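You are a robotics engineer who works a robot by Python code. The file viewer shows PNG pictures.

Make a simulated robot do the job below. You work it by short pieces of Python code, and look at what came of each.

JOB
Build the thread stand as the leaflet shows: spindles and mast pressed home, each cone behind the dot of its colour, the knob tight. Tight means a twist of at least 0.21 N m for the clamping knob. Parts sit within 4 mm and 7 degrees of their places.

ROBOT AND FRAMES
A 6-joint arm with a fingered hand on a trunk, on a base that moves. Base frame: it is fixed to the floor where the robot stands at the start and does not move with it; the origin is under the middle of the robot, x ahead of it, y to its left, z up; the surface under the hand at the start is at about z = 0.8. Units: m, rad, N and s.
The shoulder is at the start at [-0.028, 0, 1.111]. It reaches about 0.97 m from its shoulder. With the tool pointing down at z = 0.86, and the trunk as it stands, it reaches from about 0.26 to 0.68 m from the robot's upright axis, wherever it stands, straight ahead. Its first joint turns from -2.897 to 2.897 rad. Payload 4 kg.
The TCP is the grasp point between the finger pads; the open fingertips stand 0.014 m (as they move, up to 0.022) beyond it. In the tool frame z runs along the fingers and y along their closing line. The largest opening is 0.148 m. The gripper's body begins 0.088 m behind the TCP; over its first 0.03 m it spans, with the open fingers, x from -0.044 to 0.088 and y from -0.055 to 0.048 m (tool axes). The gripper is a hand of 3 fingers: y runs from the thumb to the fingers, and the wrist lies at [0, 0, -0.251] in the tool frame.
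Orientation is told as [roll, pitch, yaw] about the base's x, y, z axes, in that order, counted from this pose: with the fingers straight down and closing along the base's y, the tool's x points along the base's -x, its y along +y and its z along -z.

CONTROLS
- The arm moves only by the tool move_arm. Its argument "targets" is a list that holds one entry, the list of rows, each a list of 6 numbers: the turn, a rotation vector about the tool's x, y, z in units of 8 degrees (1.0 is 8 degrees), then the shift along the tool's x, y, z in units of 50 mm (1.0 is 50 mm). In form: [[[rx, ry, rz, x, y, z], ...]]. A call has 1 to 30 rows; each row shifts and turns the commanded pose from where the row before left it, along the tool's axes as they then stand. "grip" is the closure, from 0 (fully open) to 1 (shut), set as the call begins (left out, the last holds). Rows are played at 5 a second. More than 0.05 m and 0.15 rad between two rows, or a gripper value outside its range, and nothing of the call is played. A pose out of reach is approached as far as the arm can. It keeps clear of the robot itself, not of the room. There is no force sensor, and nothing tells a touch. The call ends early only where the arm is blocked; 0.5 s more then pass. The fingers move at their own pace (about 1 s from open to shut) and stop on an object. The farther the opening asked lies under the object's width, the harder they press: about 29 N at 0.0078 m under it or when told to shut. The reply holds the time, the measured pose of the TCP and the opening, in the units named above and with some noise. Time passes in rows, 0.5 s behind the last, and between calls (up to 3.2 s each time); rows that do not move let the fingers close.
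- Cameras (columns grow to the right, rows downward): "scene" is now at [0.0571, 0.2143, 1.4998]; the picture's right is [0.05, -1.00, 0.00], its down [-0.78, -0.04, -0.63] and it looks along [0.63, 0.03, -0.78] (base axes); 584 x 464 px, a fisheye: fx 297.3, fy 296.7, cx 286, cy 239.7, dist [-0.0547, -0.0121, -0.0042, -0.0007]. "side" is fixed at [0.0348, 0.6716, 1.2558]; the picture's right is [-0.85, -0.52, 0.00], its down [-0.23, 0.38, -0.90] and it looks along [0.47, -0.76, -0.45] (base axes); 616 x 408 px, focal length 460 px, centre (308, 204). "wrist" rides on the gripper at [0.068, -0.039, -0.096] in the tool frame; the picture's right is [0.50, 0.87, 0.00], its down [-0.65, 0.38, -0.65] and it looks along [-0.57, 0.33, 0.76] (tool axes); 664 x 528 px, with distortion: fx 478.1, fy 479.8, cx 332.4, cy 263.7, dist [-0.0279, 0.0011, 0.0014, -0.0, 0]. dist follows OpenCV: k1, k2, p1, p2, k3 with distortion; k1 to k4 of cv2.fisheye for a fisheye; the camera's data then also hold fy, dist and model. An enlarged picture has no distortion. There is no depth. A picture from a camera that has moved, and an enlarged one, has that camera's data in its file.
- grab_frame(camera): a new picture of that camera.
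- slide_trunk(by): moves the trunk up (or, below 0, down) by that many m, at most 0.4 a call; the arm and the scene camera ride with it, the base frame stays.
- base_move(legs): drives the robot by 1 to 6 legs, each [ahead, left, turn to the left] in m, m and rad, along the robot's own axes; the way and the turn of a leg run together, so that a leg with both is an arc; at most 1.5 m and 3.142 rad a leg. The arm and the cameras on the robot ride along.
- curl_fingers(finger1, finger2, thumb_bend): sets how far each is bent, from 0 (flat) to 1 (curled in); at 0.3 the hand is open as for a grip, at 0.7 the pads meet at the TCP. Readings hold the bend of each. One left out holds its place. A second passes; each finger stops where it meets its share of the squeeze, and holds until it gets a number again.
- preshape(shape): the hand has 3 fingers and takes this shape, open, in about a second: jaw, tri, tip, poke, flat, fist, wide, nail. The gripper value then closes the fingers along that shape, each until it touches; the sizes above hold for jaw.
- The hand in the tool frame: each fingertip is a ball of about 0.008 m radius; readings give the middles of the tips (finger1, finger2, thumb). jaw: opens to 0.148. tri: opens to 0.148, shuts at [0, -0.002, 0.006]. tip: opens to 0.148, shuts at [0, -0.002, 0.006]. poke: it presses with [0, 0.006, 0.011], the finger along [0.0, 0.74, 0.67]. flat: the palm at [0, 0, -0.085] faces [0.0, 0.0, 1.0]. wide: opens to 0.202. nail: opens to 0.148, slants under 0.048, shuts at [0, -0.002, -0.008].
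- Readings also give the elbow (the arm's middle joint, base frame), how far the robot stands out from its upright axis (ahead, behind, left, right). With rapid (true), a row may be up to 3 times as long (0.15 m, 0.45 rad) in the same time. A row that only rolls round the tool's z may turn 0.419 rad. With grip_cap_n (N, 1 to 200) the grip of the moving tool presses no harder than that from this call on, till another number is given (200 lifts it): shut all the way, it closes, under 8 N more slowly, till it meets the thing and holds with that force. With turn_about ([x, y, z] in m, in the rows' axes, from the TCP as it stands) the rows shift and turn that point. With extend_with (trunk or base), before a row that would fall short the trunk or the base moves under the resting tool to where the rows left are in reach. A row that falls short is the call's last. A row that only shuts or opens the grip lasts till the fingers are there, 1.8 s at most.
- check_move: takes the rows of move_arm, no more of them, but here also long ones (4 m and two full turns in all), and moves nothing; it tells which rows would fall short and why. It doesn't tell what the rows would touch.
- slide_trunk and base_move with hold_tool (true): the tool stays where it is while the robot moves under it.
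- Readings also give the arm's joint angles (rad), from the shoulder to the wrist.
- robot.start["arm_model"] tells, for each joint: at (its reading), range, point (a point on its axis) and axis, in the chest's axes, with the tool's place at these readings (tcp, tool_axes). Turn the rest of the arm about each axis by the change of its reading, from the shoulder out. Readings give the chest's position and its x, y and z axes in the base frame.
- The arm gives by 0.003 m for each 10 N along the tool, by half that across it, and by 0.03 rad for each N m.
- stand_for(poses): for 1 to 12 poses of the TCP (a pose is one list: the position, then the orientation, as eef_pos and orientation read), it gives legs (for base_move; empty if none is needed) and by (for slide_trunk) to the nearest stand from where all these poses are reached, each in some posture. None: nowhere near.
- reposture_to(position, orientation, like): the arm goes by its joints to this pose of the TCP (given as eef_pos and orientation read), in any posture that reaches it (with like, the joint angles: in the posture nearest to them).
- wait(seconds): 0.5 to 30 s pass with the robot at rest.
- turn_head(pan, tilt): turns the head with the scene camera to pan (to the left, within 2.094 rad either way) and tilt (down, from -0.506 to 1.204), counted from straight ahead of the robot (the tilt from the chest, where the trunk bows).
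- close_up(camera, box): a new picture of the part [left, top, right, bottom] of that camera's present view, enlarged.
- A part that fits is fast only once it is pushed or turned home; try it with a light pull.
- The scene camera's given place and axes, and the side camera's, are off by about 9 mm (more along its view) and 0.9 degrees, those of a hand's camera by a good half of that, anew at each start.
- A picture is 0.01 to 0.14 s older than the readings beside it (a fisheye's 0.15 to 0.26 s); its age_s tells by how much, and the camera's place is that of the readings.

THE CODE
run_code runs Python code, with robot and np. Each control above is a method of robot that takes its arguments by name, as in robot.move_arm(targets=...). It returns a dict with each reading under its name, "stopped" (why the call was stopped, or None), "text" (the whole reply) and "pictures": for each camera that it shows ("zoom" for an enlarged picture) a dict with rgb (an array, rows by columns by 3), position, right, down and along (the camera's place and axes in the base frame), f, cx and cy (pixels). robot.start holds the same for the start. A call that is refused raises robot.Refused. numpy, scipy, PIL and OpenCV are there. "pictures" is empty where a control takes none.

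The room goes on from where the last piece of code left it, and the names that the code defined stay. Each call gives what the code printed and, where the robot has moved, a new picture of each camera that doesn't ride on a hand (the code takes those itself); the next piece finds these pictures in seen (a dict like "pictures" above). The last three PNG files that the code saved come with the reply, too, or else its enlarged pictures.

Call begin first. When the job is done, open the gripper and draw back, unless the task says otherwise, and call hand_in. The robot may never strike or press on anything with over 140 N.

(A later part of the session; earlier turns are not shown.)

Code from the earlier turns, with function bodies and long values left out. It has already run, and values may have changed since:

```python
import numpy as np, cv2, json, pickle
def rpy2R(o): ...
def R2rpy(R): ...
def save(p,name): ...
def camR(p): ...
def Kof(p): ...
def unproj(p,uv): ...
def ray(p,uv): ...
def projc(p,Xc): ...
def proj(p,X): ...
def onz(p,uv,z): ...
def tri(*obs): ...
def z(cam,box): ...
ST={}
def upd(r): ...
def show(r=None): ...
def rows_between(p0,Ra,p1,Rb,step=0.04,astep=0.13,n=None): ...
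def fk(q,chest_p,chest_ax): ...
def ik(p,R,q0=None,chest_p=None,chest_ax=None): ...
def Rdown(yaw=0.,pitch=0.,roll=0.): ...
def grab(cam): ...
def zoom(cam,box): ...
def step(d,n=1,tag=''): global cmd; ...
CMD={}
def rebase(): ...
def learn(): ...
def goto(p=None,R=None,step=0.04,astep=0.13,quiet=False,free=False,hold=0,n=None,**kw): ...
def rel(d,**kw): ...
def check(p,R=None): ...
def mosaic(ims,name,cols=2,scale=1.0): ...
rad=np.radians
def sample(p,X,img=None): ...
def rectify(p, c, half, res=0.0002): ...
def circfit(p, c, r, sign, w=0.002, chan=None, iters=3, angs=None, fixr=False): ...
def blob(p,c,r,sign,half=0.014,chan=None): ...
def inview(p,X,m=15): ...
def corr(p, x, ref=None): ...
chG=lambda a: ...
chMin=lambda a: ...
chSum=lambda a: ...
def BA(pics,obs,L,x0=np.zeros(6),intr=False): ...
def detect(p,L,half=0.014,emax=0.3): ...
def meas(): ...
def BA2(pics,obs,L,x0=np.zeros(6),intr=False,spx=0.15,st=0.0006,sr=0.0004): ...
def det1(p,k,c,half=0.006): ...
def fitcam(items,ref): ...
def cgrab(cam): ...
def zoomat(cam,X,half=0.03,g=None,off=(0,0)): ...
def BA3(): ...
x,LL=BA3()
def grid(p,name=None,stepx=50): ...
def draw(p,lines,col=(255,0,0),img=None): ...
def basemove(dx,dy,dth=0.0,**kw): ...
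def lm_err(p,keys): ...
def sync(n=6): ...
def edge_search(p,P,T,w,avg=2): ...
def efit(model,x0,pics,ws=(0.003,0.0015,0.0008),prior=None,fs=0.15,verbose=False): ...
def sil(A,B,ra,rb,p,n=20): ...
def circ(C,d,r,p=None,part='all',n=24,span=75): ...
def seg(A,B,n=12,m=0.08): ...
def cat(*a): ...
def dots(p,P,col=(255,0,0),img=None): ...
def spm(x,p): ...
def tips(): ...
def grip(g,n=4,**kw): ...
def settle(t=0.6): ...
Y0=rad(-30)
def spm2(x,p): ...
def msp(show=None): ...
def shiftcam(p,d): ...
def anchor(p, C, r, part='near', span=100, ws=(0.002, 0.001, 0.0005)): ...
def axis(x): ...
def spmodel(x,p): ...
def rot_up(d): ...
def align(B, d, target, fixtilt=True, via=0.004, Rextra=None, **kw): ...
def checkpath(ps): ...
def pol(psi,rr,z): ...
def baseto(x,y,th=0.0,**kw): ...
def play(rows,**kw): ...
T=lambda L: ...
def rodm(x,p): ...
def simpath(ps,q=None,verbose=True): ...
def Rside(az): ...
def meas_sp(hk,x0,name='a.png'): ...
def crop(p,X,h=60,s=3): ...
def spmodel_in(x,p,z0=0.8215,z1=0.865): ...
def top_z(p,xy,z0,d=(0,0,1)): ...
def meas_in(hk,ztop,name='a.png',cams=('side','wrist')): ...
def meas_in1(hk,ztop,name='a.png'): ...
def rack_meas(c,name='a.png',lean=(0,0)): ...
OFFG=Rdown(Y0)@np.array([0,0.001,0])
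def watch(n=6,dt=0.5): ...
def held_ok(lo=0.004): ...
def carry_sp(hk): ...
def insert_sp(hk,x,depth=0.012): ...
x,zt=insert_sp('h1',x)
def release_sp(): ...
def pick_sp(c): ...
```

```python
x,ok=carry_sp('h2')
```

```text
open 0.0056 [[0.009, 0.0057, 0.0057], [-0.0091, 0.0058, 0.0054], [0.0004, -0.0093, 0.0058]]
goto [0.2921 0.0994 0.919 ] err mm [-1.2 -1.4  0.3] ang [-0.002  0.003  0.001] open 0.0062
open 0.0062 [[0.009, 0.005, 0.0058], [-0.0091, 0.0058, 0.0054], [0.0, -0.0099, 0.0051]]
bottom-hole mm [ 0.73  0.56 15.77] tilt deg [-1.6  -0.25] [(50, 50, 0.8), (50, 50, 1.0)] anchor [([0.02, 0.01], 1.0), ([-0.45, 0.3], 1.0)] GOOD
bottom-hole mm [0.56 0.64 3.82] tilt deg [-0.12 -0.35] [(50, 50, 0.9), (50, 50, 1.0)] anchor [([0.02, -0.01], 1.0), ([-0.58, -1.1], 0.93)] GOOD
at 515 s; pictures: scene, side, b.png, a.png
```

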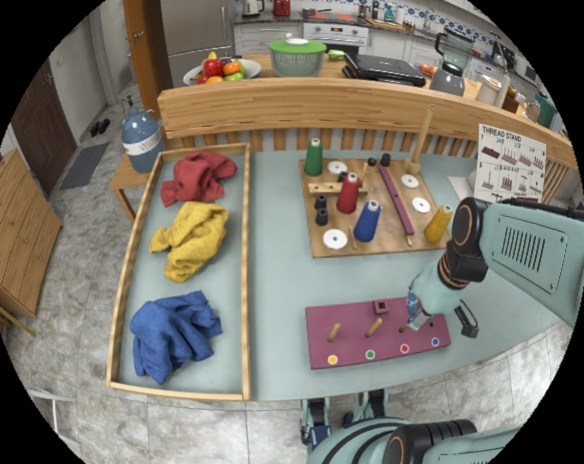

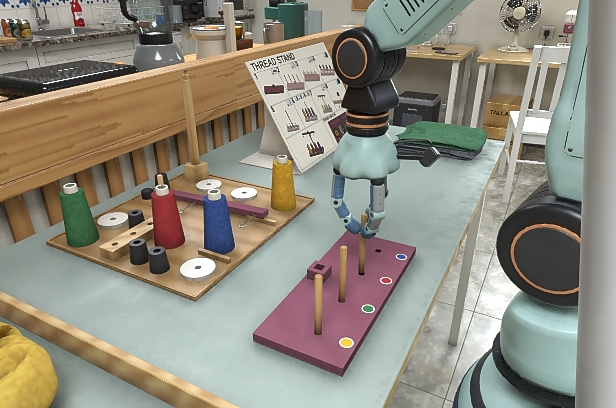

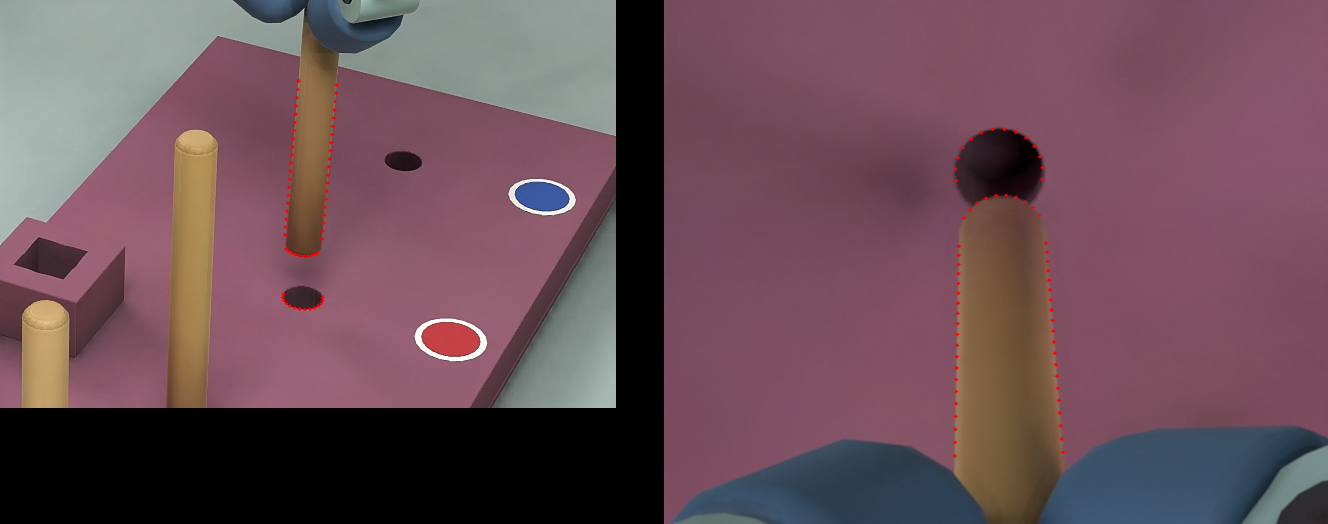

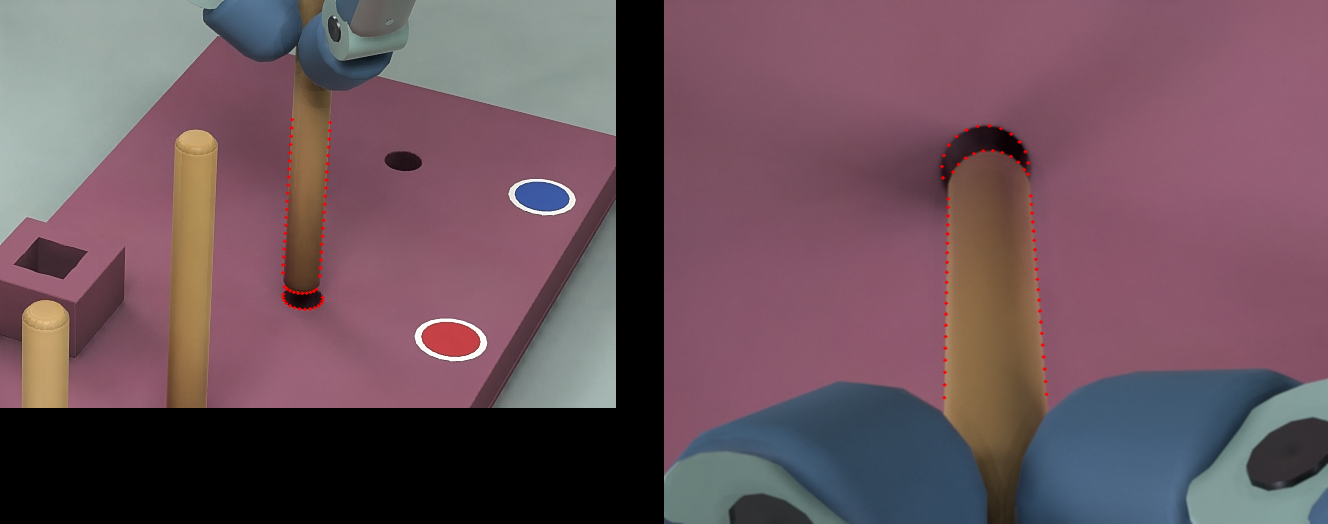

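```python
x,zt=insert_sp('h2',x)
if abs(zt-0.9101)<0.002:
    release_sp(); meas_in1('h2',0.910,'b.png')
    pick_sp([0.7045,0.1325])
```

```text
goto [0.2934 0.0988 0.8914] err mm [-0.5 -0.6  2.2] ang [ 0.002 -0.003  0.004] open 0.0064
open 0.0063 [[0.0064, 0.0036, 0.0051], [-0.0091, 0.0058, 0.0054], [-0.0002, -0.0092, 0.0053]]
at plate mm [-0.86 -2.44] tilt [1.19 2.96] [(40, 40, 0.93), (37, 40, 0.92)] top z 0.9127 [(0, 14, 0)]
at 518 s; pictures: scene, side, a.png
```

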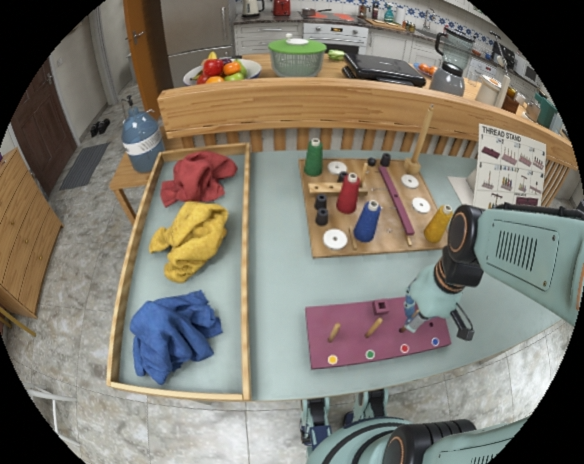

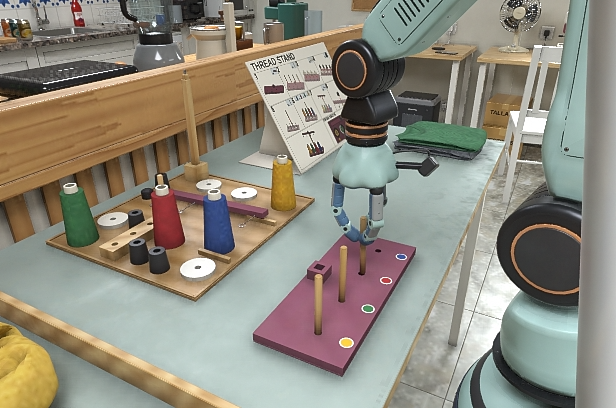

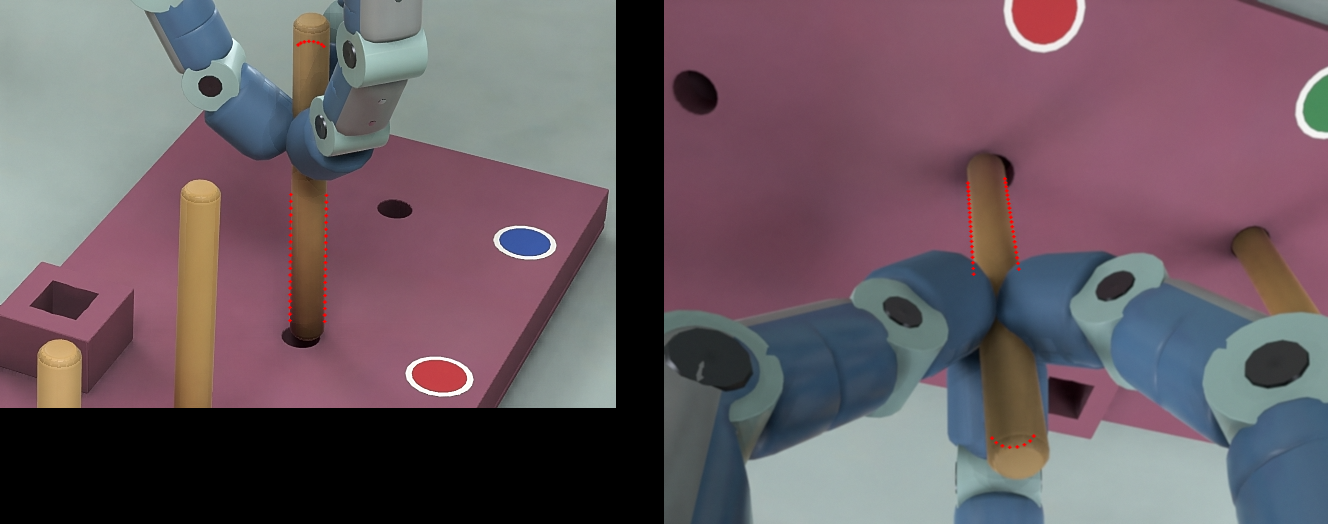

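```python
def spmodel(x,p):
    B,d=axis(x)
    lo=max(0.004,(0.8205-B[2])); parts=[sil(B+d*lo,B+d*(lo+0.040),0.00495,0.00495,p,20)]
    if B[2]>0.8175-1 and USEBOT[0]: parts.append(circ(B+d*0.0012,d,0.00495,p,'near',10,60))
    return cat(*parts)
USEBOT=[True]
C=LL['h2']
rel([0,0,0.009],step=0.003); settle(); held_ok()
x,ok=meas_sp('h2',[C[0]-0.001,C[1]-0.0025,C[2]+0.006,0.02,0.05],'b.png')
if ok:
    align(*axis(x),C+[0,0,0.002])
    x,ok=meas_sp('h2',[C[0],C[1],C[2]+0.002,0,0])
```

```text
goto [0.2934 0.0988 0.9004] err mm [-1.8  0.2 -1.4] ang [ 0.002 -0.003  0.004] open 0.0052
open 0.0063 [[0.0072, 0.0037, 0.0049], [-0.0089, 0.0037, 0.0057], [-0.0003, -0.0098, 0.0056]]
bottom-hole mm [-2.34 -2.95  5.79] tilt deg [0.78 2.69] [(50, 50, 0.88), (50, 50, 0.98)] anchor [([0.03, 0.02], 1.0), ([0.07, 0.05], 0.9)] GOOD
bottom-hole mm [-0.09  0.64 -1.03] tilt deg [0.13 0.54] [(50, 50, 0.88), (46, 50, 0.91)] anchor [([0.03, -0.02], 1.0), ([0.71, -0.86], 1.0)] GOOD
at 522 s; pictures: scene, side, b.png, a.png
```

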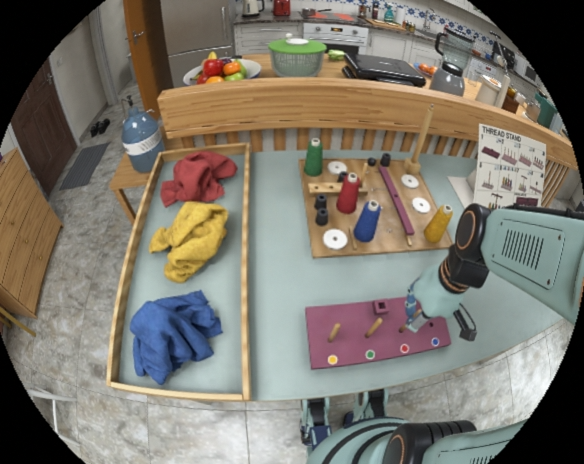

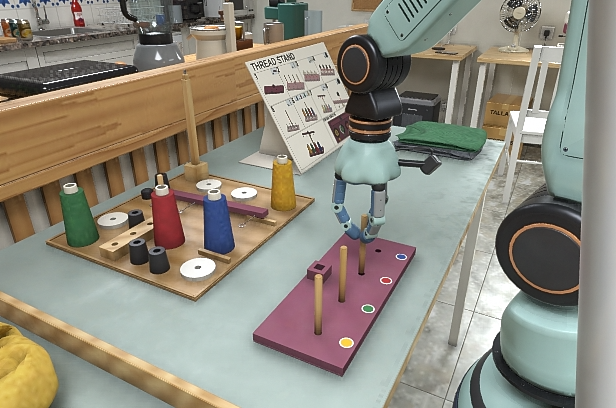

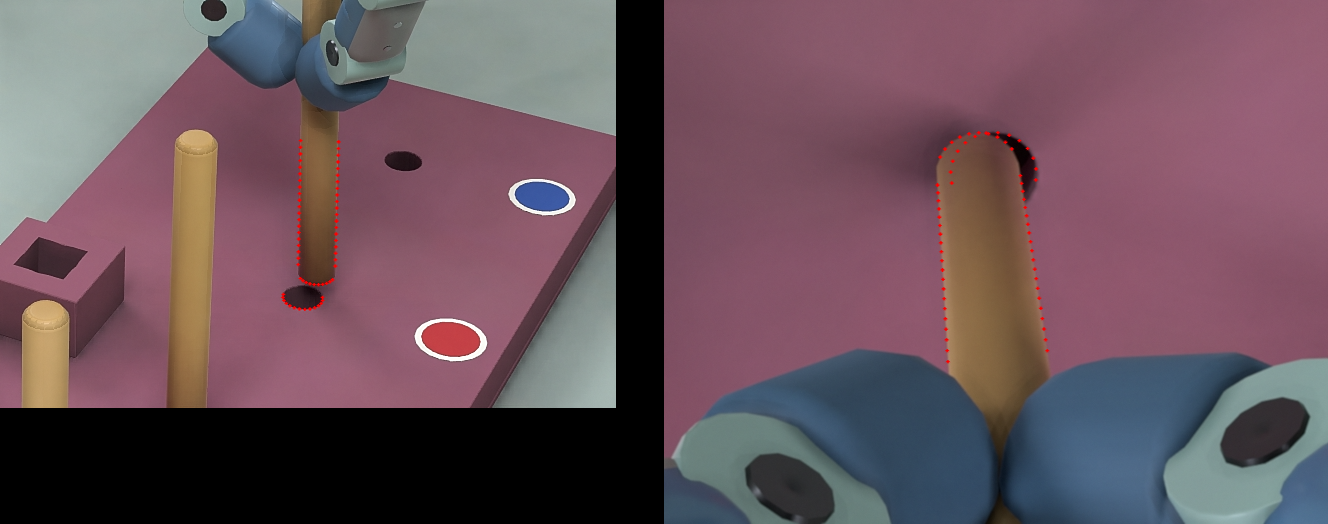

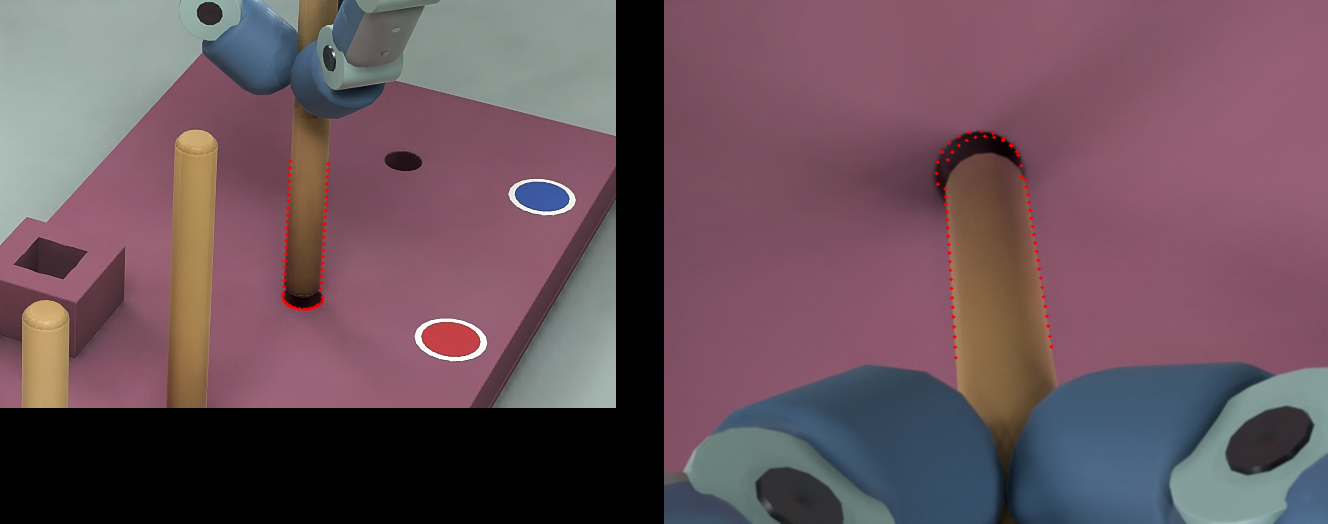

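```python
def meas_sp2(hk,zb,x0=(0,0,0,0),name='a.png'):
    C=LL[hk]; pics=[zoomat('side',C+[0,0,0.052],0.06), zoomat('wrist',C+[0,0,0.025],0.03)]
    q,sh_,inf=anchor(pics[1],C,0.00535); pics[1]=q
    z0=max(zb+0.004,0.8205); m=lambda x,p: spmodel_in(x,p,z0,z0+0.036)
    x,info=efit(m,np.r_[C[:2],0,0]+np.array(x0),pics,ws=(0.003,0.0015,0.0006),fs=0.08)
    zt=zb+0.1035; xy=x[:2]+x[2:]*(zt-0.817); zt,i2=top_z(pics[0],xy,zt)
    e=x[:2]+x[2:]*(zt-0.1035-0.817)-C[:2]
    print('foot off mm',np.round(e*1000,2),'height',round((zt-0.1035-C[2])*1000,1),'tilt',np.round(np.degrees(x[2:]),2),info,i2,inf)
    mosaic([dots(p,np.r_[m(x,p)[0],circ([xy[0],xy[1],zt],[0,0,1],0.0037,p,'far',8,70)[0]]) for p in pics],name)
    return e,zt-0.1035-C[2],all(i[2]>0.6 for i in info+i2) and i2[0][0]>6
def step_in(hk,h):
    C=LL[hk]
    for it in range(10):
        e,h,ok=meas_sp2(hk,C[2]+h)
        if not ok: return False
        if h<-0.0035: break
        if np.linalg.norm(e)>0.0012: rel([-e[0],-e[1],0.002-h],quiet=True); h=0.002
        else:
            tgt=0.0003 if h>0.002 else h-0.003
            rel([-e[0]*0.7,-e[1]*0.7,tgt-h],step=0.0015,quiet=True); h=tgt
        settle()
    else: return False
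    rel([0,0,-0.0108-h],step=0.002,quiet=True); settle()
    e,h,ok=meas_sp2(hk,C[2]-0.0105); return ok and h<-0.008
ok=step_in('h2',0.003); print(ok)
```

```text
foot off mm [0.09 0.77] height 4.5 tilt [-0.1   0.43] [(40, 40, 0.75), (40, 40, 0.97)] [(14, 14, 1.0)] (30, 30, 1.0)
foot off mm [ 0.41 -0.04] height -1.0 tilt [-0.81  0.15] [(40, 40, 0.85), (40, 40, 0.97)] [(14, 14, 1.0)] (30, 30, 0.93)
foot off mm [ 0.45 -0.14] height -3.1 tilt [-0.86  0.42] [(40, 40, 0.97), (40, 40, 0.95)] [(14, 14, 1.0)] (30, 30, 0.93)
foot off mm [ 0.38 -0.44] height -6.3 tilt [-0.94  0.64] [(40, 40, 0.97), (40, 40, 0.97)] [(14, 14, 1.0)] (30, 30, 0.93)
foot off mm [ 0.41 -0.45] height -10.3 tilt [-0.77  0.4 ] [(40, 40, 0.97), (38, 40, 0.92)] [(14, 14, 1.0)] (30, 30, 0.97)
True
at 528 s; pictures: scene, side, a.png
```

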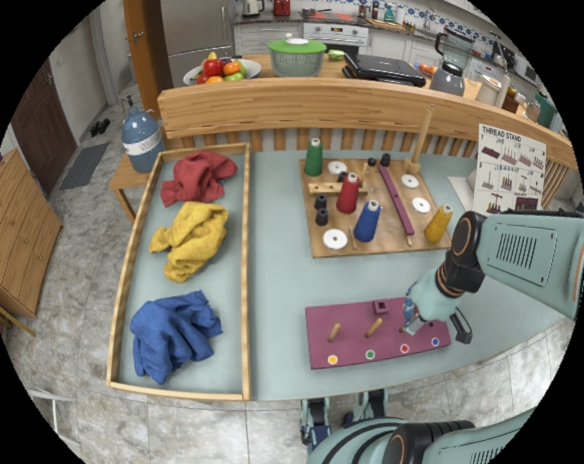

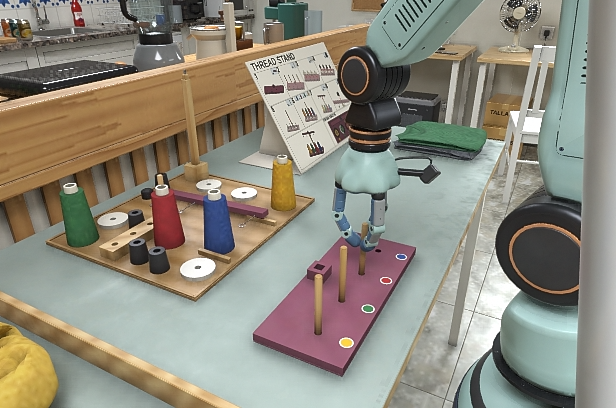

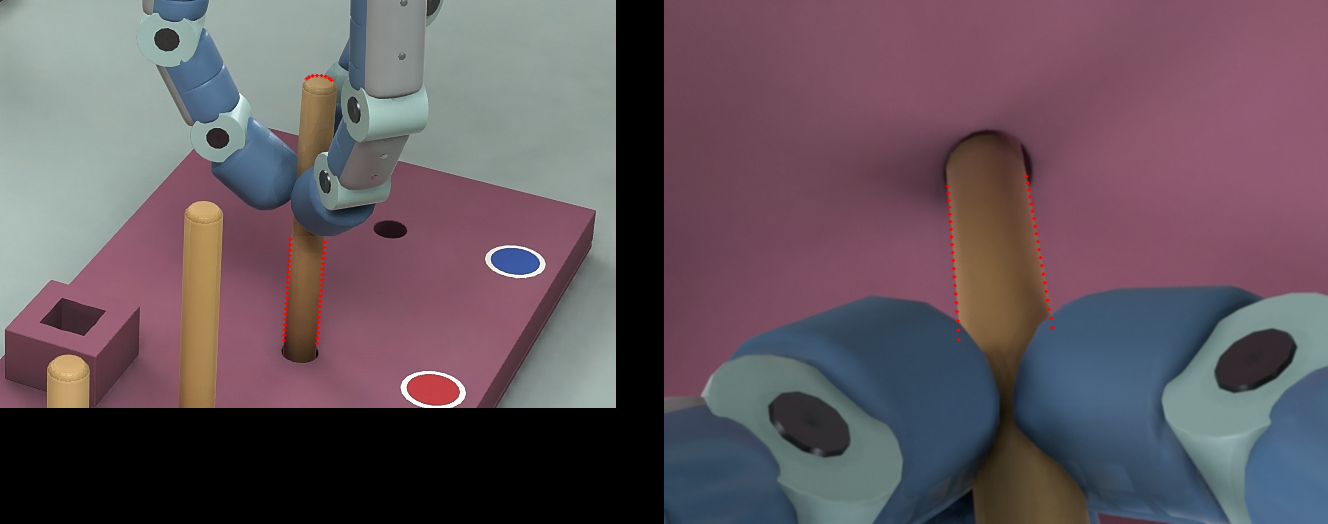

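```python
grip(0.82,6); rel([0,0,0.05],step=0.015,quiet=True); rel([0.05,0,0.04],quiet=True); meas_in1('h2',0.910,'b.png')
pick_sp([0.7048,0.1325])
```

```text
grip 0.82 open 0.0285 bend [0.63, 0.63, 0.62] tips [[0.0197, 0.0103, 0.0057], [-0.0181, 0.0102, 0.0057], [-0.0004, -0.0209, 0.0055]]
h2 lateral mm 0.19 tilt 0.01 [(40, 40, 1.0)] top z 0.91009 [(14, 14, 1.0)]
goto [0.7043 0.1316 0.94  ] err mm [-1.5  1.2 -0.4] ang [-0.003  0.001  0.004] open 0.0285
goto [0.7043 0.1316 0.895 ] err mm [ 0.1  0.4 -0.1] ang [-0.001 -0.     0.005] open 0.0285
grip 1.0 open 0.009 bend [0.69, 0.7, 0.67] tips [[0.0093, 0.0052, 0.0043], [-0.0091, 0.0051, 0.0053], [0.0, -0.0112, 0.0048]]
rack [0.7119 0.1316] lean deg [-5.08 -0.21] [(14, 44, 0.5), (39, 44, 0.92)] tcp [0.7043 0.132  0.895 ]
at 541 s; pictures: scene, side, b.png, a.png
```

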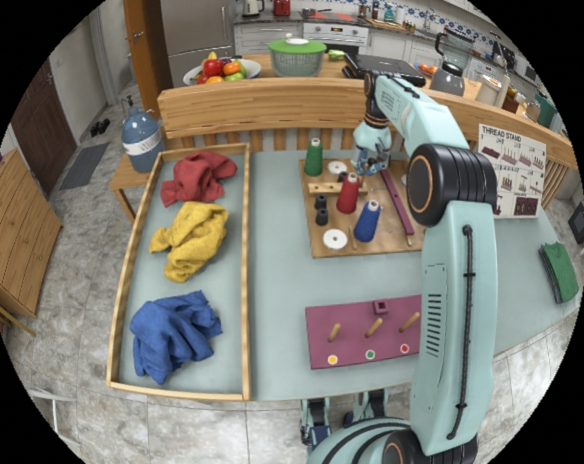

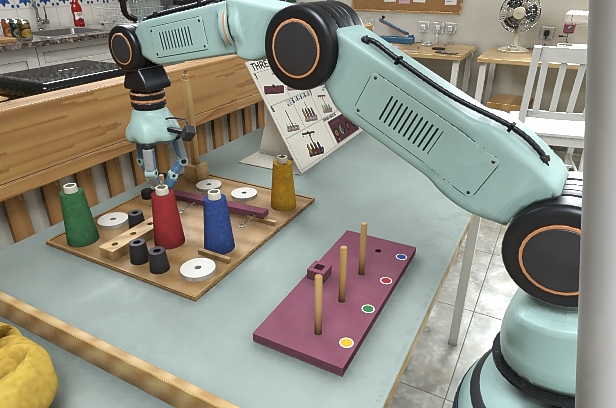

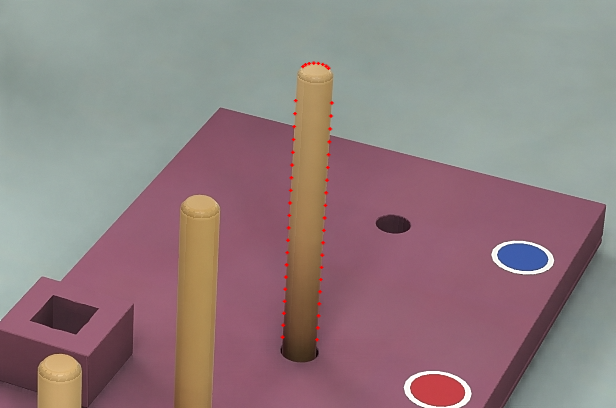

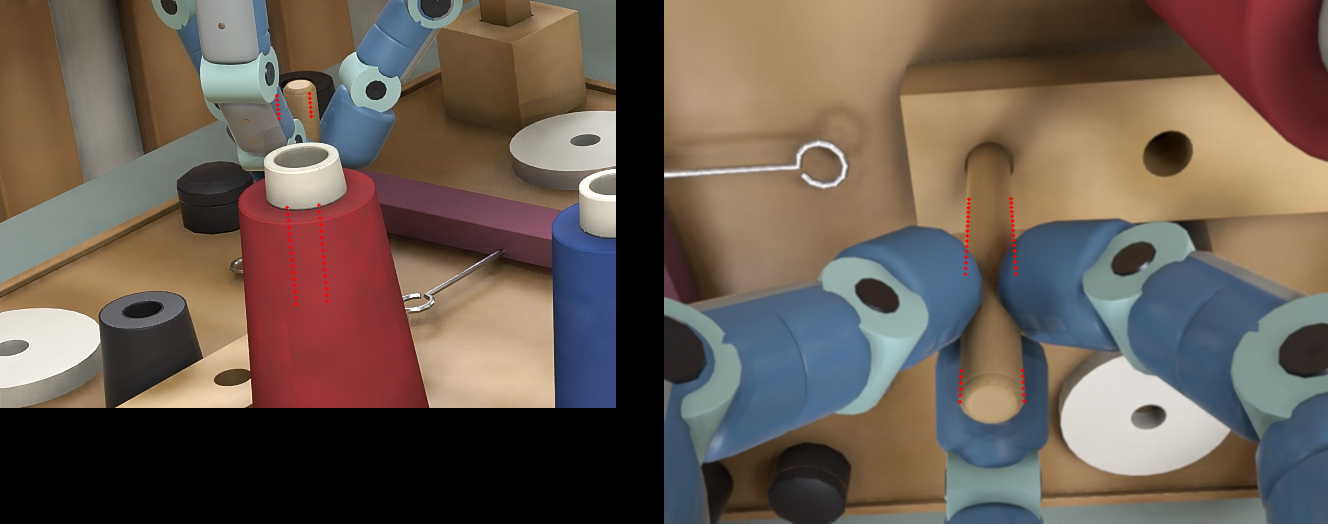

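```python
x,ok=carry_sp('h3')
if ok:
    ok=step_in('h3',max(0.003,x[2]-0.817)); print(ok)
```

```text
open 0.0089 [[0.0093, 0.0052, 0.0043], [-0.0084, 0.0042, 0.0053], [0.0, -0.0112, 0.0048]]
goto [0.2971 0.0218 0.919 ] err mm [-1.9  0.5 -0.2] ang [-0.003  0.001  0.003] open 0.0081
open 0.0081 [[0.0093, 0.0052, 0.0043], [-0.0086, 0.0056, 0.0061], [0.0, -0.0112, 0.0048]]
bottom-hole mm [-1.25 -1.75 13.94] tilt deg [-0.89  1.42] [(50, 50, 0.9), (50, 50, 1.0)] anchor [([0.02, -0.05], 1.0), ([-0.65, -1.51], 1.0)] GOOD
bottom-hole mm [0.77 0.64 4.15] tilt deg [-0.03 -0.03] [(50, 50, 0.76), (50, 50, 1.0)] anchor [([0.03, -0.08], 1.0), ([-0.29, -0.11], 0.97)] GOOD
foot off mm [0.68 0.6 ] height 5.8 tilt [0.15 0.05] [(40, 40, 0.85), (40, 40, 1.0)] [(14, 14, 1.0)] (30, 30, 0.97)
foot off mm [-0.46 -0.45] height 0.6 tilt [0.45 0.16] [(40, 40, 1.0), (40, 40, 1.0)] [(14, 14, 1.0)] (30, 30, 0.93)
foot off mm [-0.32 -0.49] height -2.6 tilt [0.77 0.61] [(40, 40, 0.95), (40, 40, 1.0)] [(14, 14, 1.0)] (30, 30, 0.9)
foot off mm [-0.17  0.34] height -6.1 tilt [ 0.63 -0.02] [(40, 40, 0.95), (40, 40, 1.0)] [(14, 14, 1.0)] (30, 30, 0.83)
foot off mm [-0.19  0.32] height -9.8 tilt [0.64 0.25] [(40, 40, 1.0), (40, 40, 1.0)] [(14, 14, 1.0)] (30, 30, 0.87)
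True
at 559 s; pictures: scene, side, b.png, a.png
```

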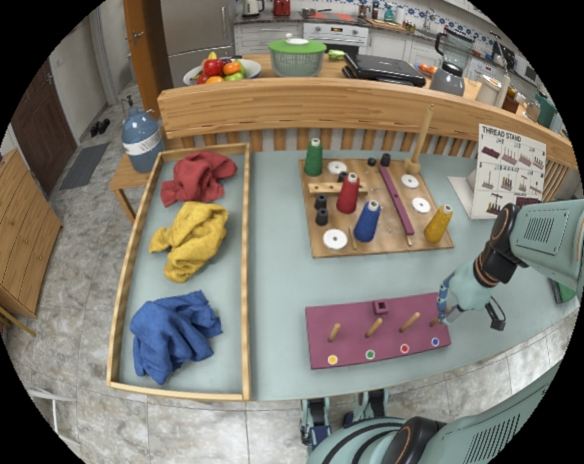

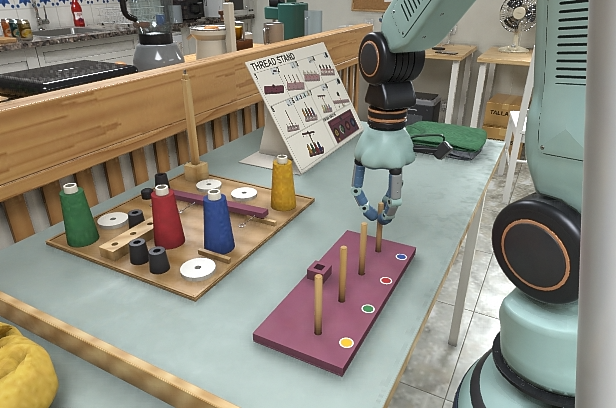

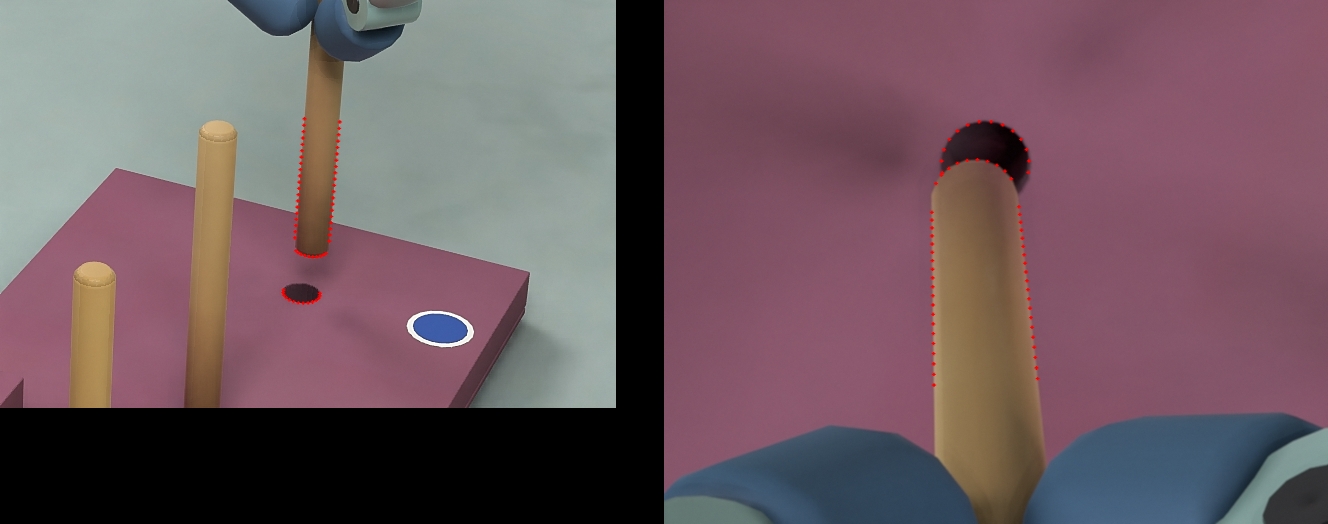

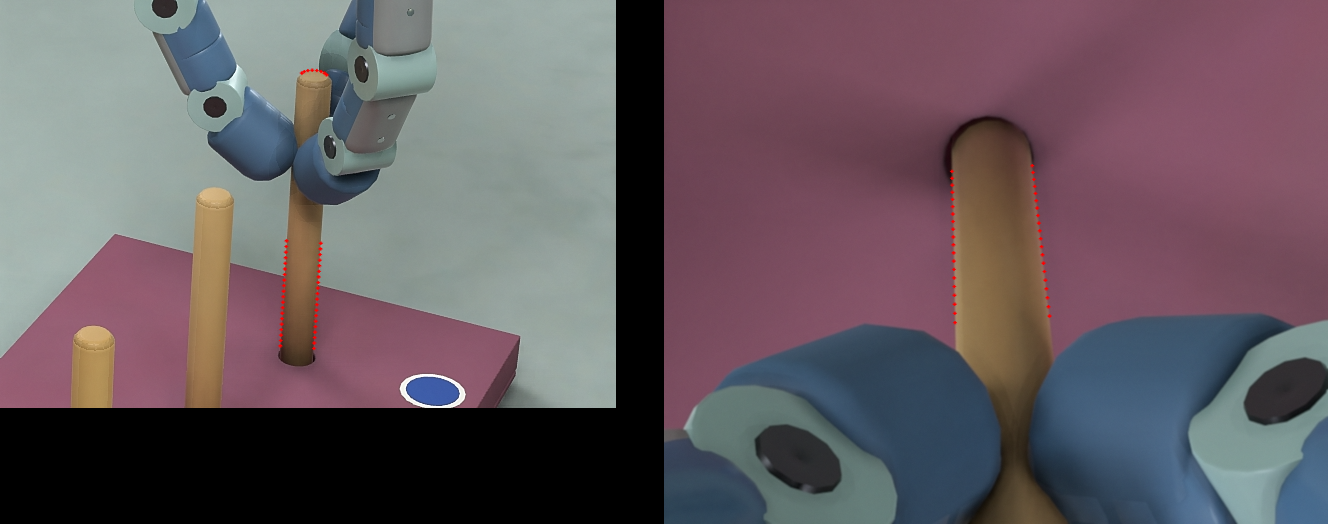

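```python
grip(0.82,6); rel([0,0,0.05],step=0.015,quiet=True); rel([0.05,0,0.04],quiet=True); meas_in1('h3',0.910,None)
goto([0.38,0.06,1.0],Rdown(rad(-26.4)))
baseto(0.01,0.14); upd(robot.preshape(shape='wide')); settle(); print(tips()); sync()
YP=Rdown(rad(-26.4)); C=LL['h3']
print(checkpath([([C[0],C[1],0.95],YP),([C[0],C[1],0.81],YP)]))
goto([C[0],C[1],0.95],YP); goto([C[0],C[1],0.84],step=0.02); settle()
mosaic([zoomat('side',C+[0,0,0.06],0.1),cgrab('wrist')],'a.png')
```

```text
grip 0.82 open 0.0282 bend [0.63, 0.63, 0.62] tips [[0.0178, 0.0112, 0.0061], [-0.0196, 0.0114, 0.0053], [-0.0002, -0.0218, 0.0043]]
h3 lateral mm 0.16 tilt -0.05 [(40, 40, 1.0)] top z 0.90979 [(14, 14, 1.0)]
goto [0.38 0.06 1.  ] err mm [-2.2  0.6 -1.8] ang [-0.002 -0.002 -0.   ] open 0.0282
base [0.0137, 0.1416, -0.002] None tcp [0.3253 0.06   0.9973] [-0.001, -0.001, -0.46] elbow [0.0112, 0.1507, 1.3652]
[[ 0.0946  0.0558 -0.0123]
 [-0.0956  0.0553 -0.0123]
 [-0.0002 -0.1088 -0.0137]]
sync mm [1.2 0.  0.9] sd [0.7 0.5 0.6] rot [0. 0. 0.]
('every row is in reach', 3)
goto [0.2971 0.0218 0.95  ] err mm [-2.1 -0.9 -0.8] ang [ 0.    -0.001  0.001] open 0.2015
goto [0.2971 0.0218 0.84  ] err mm [-1.2  0.6  0.6] ang [-0.001 -0.     0.001] open 0.2015
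at 575 s; pictures: scene, side, a.png
```

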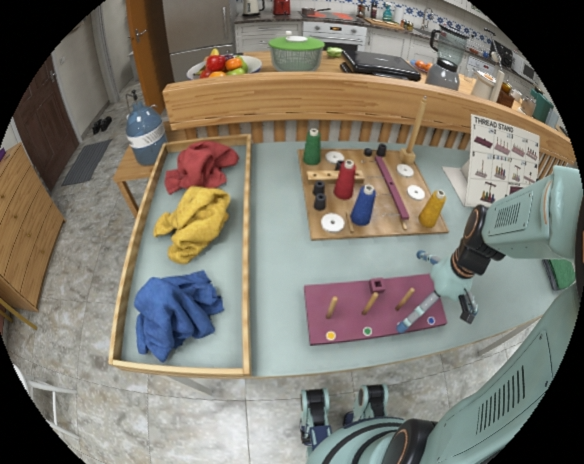

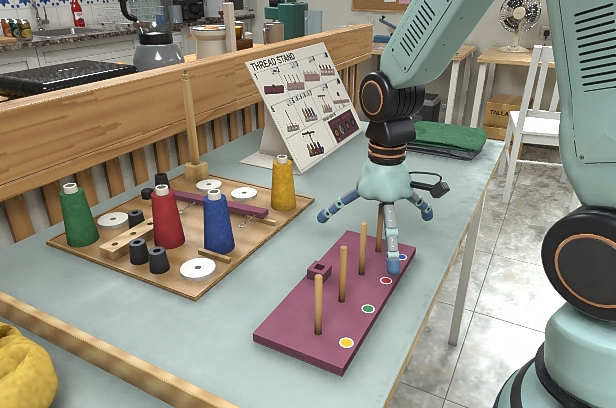

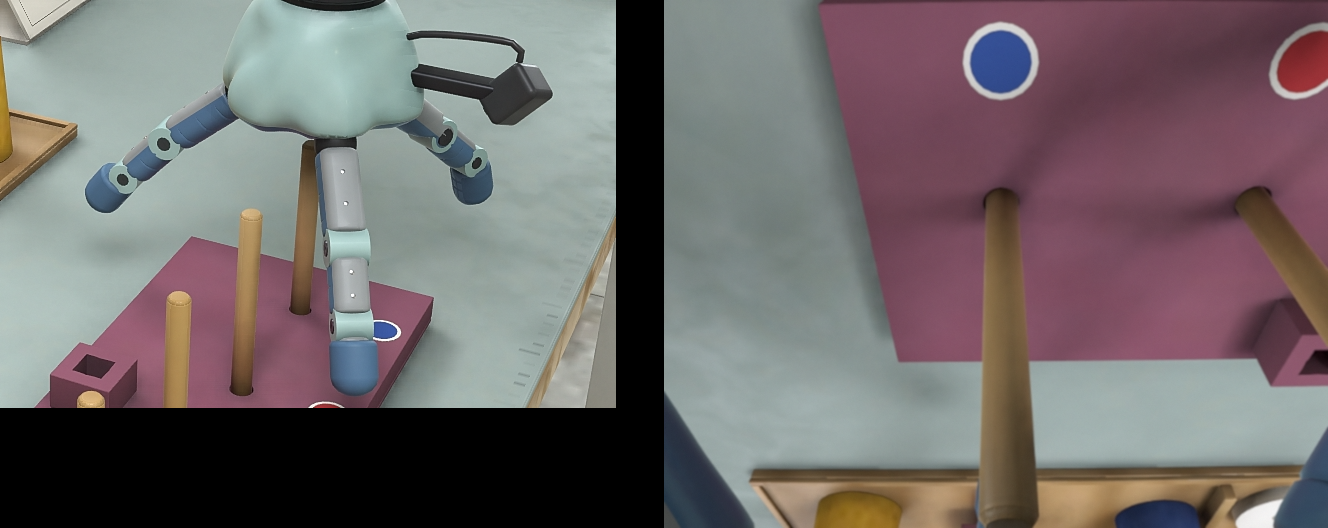

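```python
def press(zmin,lagmax=0.011,st=0.003,verbose=True):
    log=[]
    while CMD['p'][2]>zmin:
        zc=CMD['p'][2]-st
        r=rel([0,0,-st],step=0.0015,quiet=True); settle(0.5); lag=ST['p'][2]-zc
        log.append((round(zc,4),round(ST['p'][2],4)))
        if verbose: print('cmd',round(zc,4),'meas',ST['p'],'lag mm',round(lag*1000,1),ST['r']['orientation'])
        if lag>lagmax or r['stopped']: break
    return log
goto([C[0]+0.001,C[1],0.831],step=0.004)
press(0.806)
a1=zoomat('side',C+[0,0,0.06],0.1)
goto([C[0],C[1],0.84],step=0.004); goto([C[0],C[1],0.95],step=0.03); settle()
meas_in1('h3',0.908,'b.png'); save(a1,'a.png')
```

```text
goto [0.2981 0.0218 0.831 ] err mm [-0.8 -0.7  1.2] ang [-0.001 -0.    -0.   ] open 0.2015
cmd 0.828 meas [0.2989 0.0212 0.8283] lag mm 0.3 [-0.001, -0.001, -0.461]
cmd 0.825 meas [0.2973 0.0216 0.8242] lag mm -0.8 [-0.001, -0.001, -0.461]
cmd 0.822 meas [0.2983 0.0219 0.8217] lag mm -0.3 [-0.001, -0.001, -0.46]
cmd 0.819 meas [0.2982 0.0212 0.8197] lag mm 0.7 [0.001, -0.001, -0.46]
cmd 0.816 meas [0.299  0.0209 0.8195] lag mm 3.5 [0.001, -0.003, -0.46]
cmd 0.813 meas [0.2986 0.0206 0.819 ] lag mm 6.0 [-0.001, -0.005, -0.46]
cmd 0.81 meas [0.2987 0.0211 0.8194] lag mm 9.4 [0.0, -0.008, -0.457]
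cmd 0.807 meas [0.2981 0.0207 0.8191] lag mm 12.1 [-0.002, -0.008, -0.457]
goto [0.2971 0.0218 0.84  ] err mm [-0.2 -0.2  0.2] ang [-0.003 -0.002  0.001] open 0.2015
goto [0.2971 0.0218 0.95  ] err mm [ 1.  -1.8 -0.5] ang [-0.003 -0.002 -0.   ] open 0.2015
h3 lateral mm -0.01 tilt -0.01 [(40, 40, 1.0)] top z 0.91001 [(14, 14, 1.0)]
at 589 s; pictures: scene, side, b.png, a.png
```

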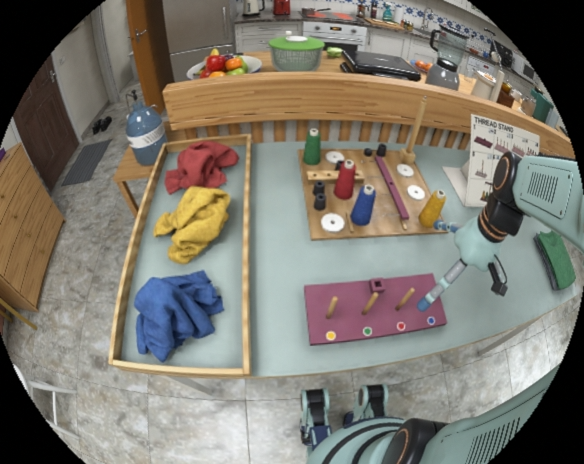

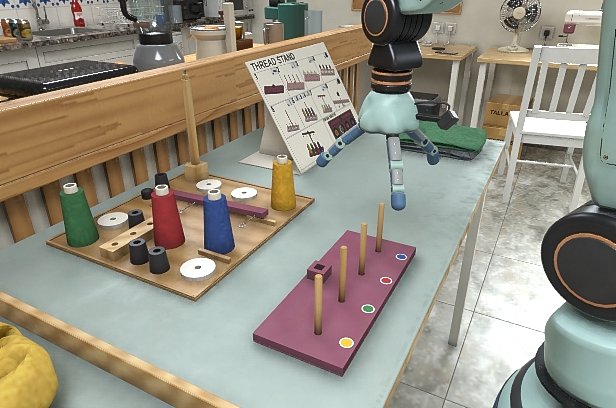

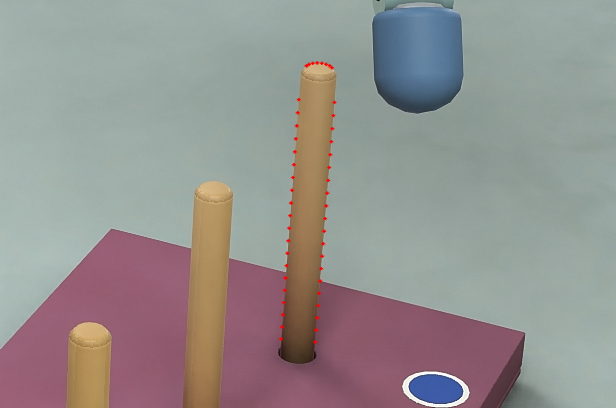

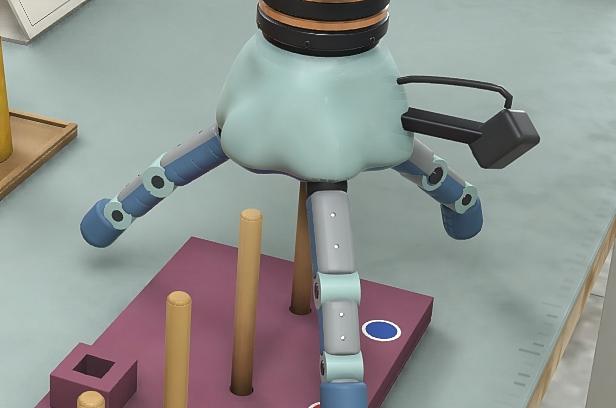

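```python
for hk in ['h2','h1','h0']:
    C=LL[hk]
    t,n=checkpath([([C[0],C[1],0.95],YP),([C[0],C[1],0.806],YP)])
    if not t.startswith('every'): print(hk,t); break
    goto([C[0],C[1],0.95],YP,quiet=True); goto([C[0]+0.001,C[1],0.84],step=0.02,quiet=True); goto([C[0]+0.001,C[1],0.822],step=0.004)
    print(hk,press(0.806,verbose=False)); settle(1.0)
    goto([C[0],C[1],0.84],step=0.004,quiet=True); goto([C[0],C[1],0.95],step=0.03,quiet=True)
goto([0.36,0.2,1.0]); settle()
for hk in ['h0','h1','h2','h3']: meas_in1(hk,0.909,'a.png')
```

```text
goto [0.2931 0.0994 0.822 ] err mm [2.3 0.3 1.3] ang [-0.001 -0.     0.002] open 0.2015
h2 [(np.float64(0.819), np.float64(0.8204)), (np.float64(0.816), np.float64(0.8186)), (np.float64(0.813), np.float64(0.8181)), (np.float64(0.81), np.float64(0.8193)), (np.float64(0.807), np.float64(0.8191))]
goto [0.2882 0.1772 0.822 ] err mm [-0.1  0.5 -0.2] ang [-0.004 -0.003  0.001] open 0.2015
h1 [(np.float64(0.819), np.float64(0.8202)), (np.float64(0.816), np.float64(0.8193)), (np.float64(0.813), np.float64(0.8192)), (np.float64(0.81), np.float64(0.819)), (np.float64(0.807), np.float64(0.8187))]
goto [0.2832 0.2548 0.822 ] err mm [1.1 0.9 0.5] ang [-0.003 -0.001  0.001] open 0.2015
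h0 [(np.float64(0.819), np.float64(0.8198)), (np.float64(0.816), np.float64(0.8188)), (np.float64(0.813), np.float64(0.8187)), (np.float64(0.81), np.float64(0.8183)), (np.float64(0.807), np.float64(0.8185))]
goto [0.36 0.2  1.  ] err mm [-0.4  3.1  0.9] ang [-0.    -0.001  0.002] open 0.2015
h0 lateral mm -0.03 tilt 0.01 [(40, 40, 0.95)] top z 0.91011 [(14, 14, 1.0)]
h1 lateral mm -0.06 tilt -0.03 [(40, 40, 0.93)] top z 0.91009 [(14, 14, 1.0)]
h2 lateral mm 0.04 tilt -0.03 [(40, 40, 0.97)] top z 0.91 [(14, 14, 1.0)]
h3 lateral mm 0.0 tilt -0.03 [(40, 40, 1.0)] top z 0.91001 [(14, 14, 1.0)]
at 633 s; pictures: scene, side, a.png
```

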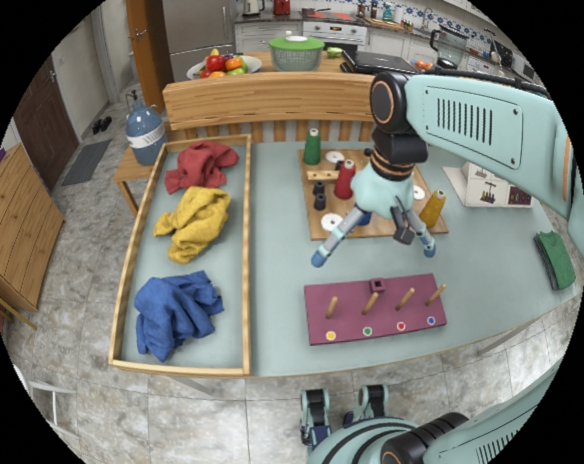

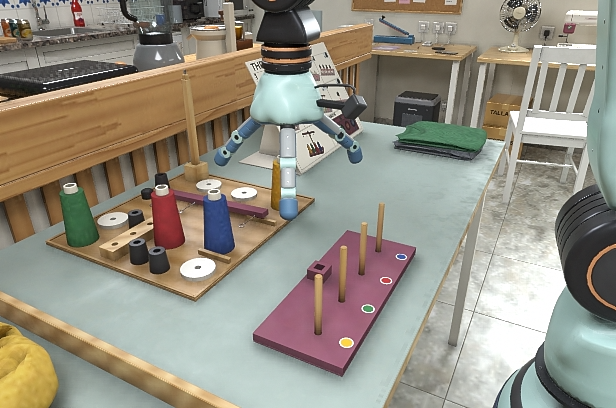

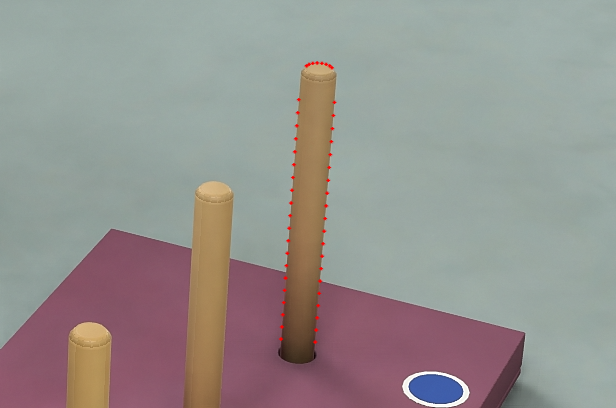

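```python
upd(robot.preshape(shape='tri')); grip(0.86,8)
YS=Rdown(rad(-10))
for hk in ['h0','h1','h2','h3']:
    C=LL[hk]
    goto([C[0]+0.0005,C[1]-0.001,0.945],YS,quiet=True); goto([C[0]+0.0005,C[1]-0.001,0.895],step=0.015,quiet=True)
    grip(1.0,14,grip_cap_n=1.5)
    rel([0,0,0.005],step=0.0015,quiet=True); settle()
    p=zoomat('side',C+[0,0,0.05],0.058); zt,inf=top_z(p,C[:2],0.9122); print(hk,'pulled top',round(zt,4),inf,ST['p'],ST['r']['opening'])
    if hk=='h0': save(p,'a.png')
    grip(0.86,6); goto([C[0],C[1],0.945],step=0.02,quiet=True)
```

```text
grip 0.86 open 0.0208 bend [0.65, 0.64, 0.64] tips [[0.0155, 0.0095, 0.0061], [-0.0161, 0.009, 0.0058], [-0.0004, -0.0169, 0.0058]]
grip 1.0 open 0.005 bend [0.68, 0.68, 0.69] tips [[0.0092, 0.0055, 0.0058], [-0.0099, 0.0061, 0.0064], [-0.0001, -0.0113, 0.0067]]
h0 pulled top 0.9099 [(14, 14, 0.93)] [0.2816 0.2559 0.9017] 0.0061
grip 0.86 open 0.0191 bend [0.64, 0.64, 0.65] tips [[0.0161, 0.0085, 0.0066], [-0.016, 0.0095, 0.0059], [0.0003, -0.0178, 0.0058]]
grip 1.0 open 0.0028 bend [0.68, 0.68, 0.7] tips [[0.0098, 0.0047, 0.0073], [-0.0101, 0.0059, 0.0055], [-0.0004, -0.0103, 0.006]]
h1 pulled top 0.91 [(14, 14, 0.93)] [0.2875 0.177  0.9019] 0.003
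grip 0.86 open 0.0215 bend [0.64, 0.64, 0.64] tips [[0.016, 0.0094, 0.006], [-0.0159, 0.0088, 0.0059], [-0.0003, -0.0192, 0.006]]
grip 1.0 open 0.0072 bend [0.68, 0.69, 0.68] tips [[0.0101, 0.0065, 0.0059], [-0.0097, 0.0055, 0.0063], [-0.0001, -0.0124, 0.006]]
h2 pulled top 0.9098 [(14, 14, 0.71)] [0.2926 0.0995 0.9019] 0.0068
grip 0.86 open 0.02 bend [0.64, 0.64, 0.65] tips [[0.0163, 0.009, 0.0052], [-0.0162, 0.009, 0.0062], [0.0003, -0.0186, 0.0065]]
grip 1.0 open 0.0057 bend [0.69, 0.68, 0.68] tips [[0.0087, 0.0049, 0.0065], [-0.0088, 0.0049, 0.0064], [0.0007, -0.0129, 0.0061]]
h3 pulled top 0.91 [(14, 14, 1.0)] [0.2982 0.0223 0.901 ] 0.0053
grip 0.86 open 0.0196 bend [0.64, 0.65, 0.65] tips [[0.0157, 0.0095, 0.0059], [-0.0156, 0.0091, 0.0061], [-0.0001, -0.0197, 0.0069]]
at 679 s; pictures: scene, side, a.png
```

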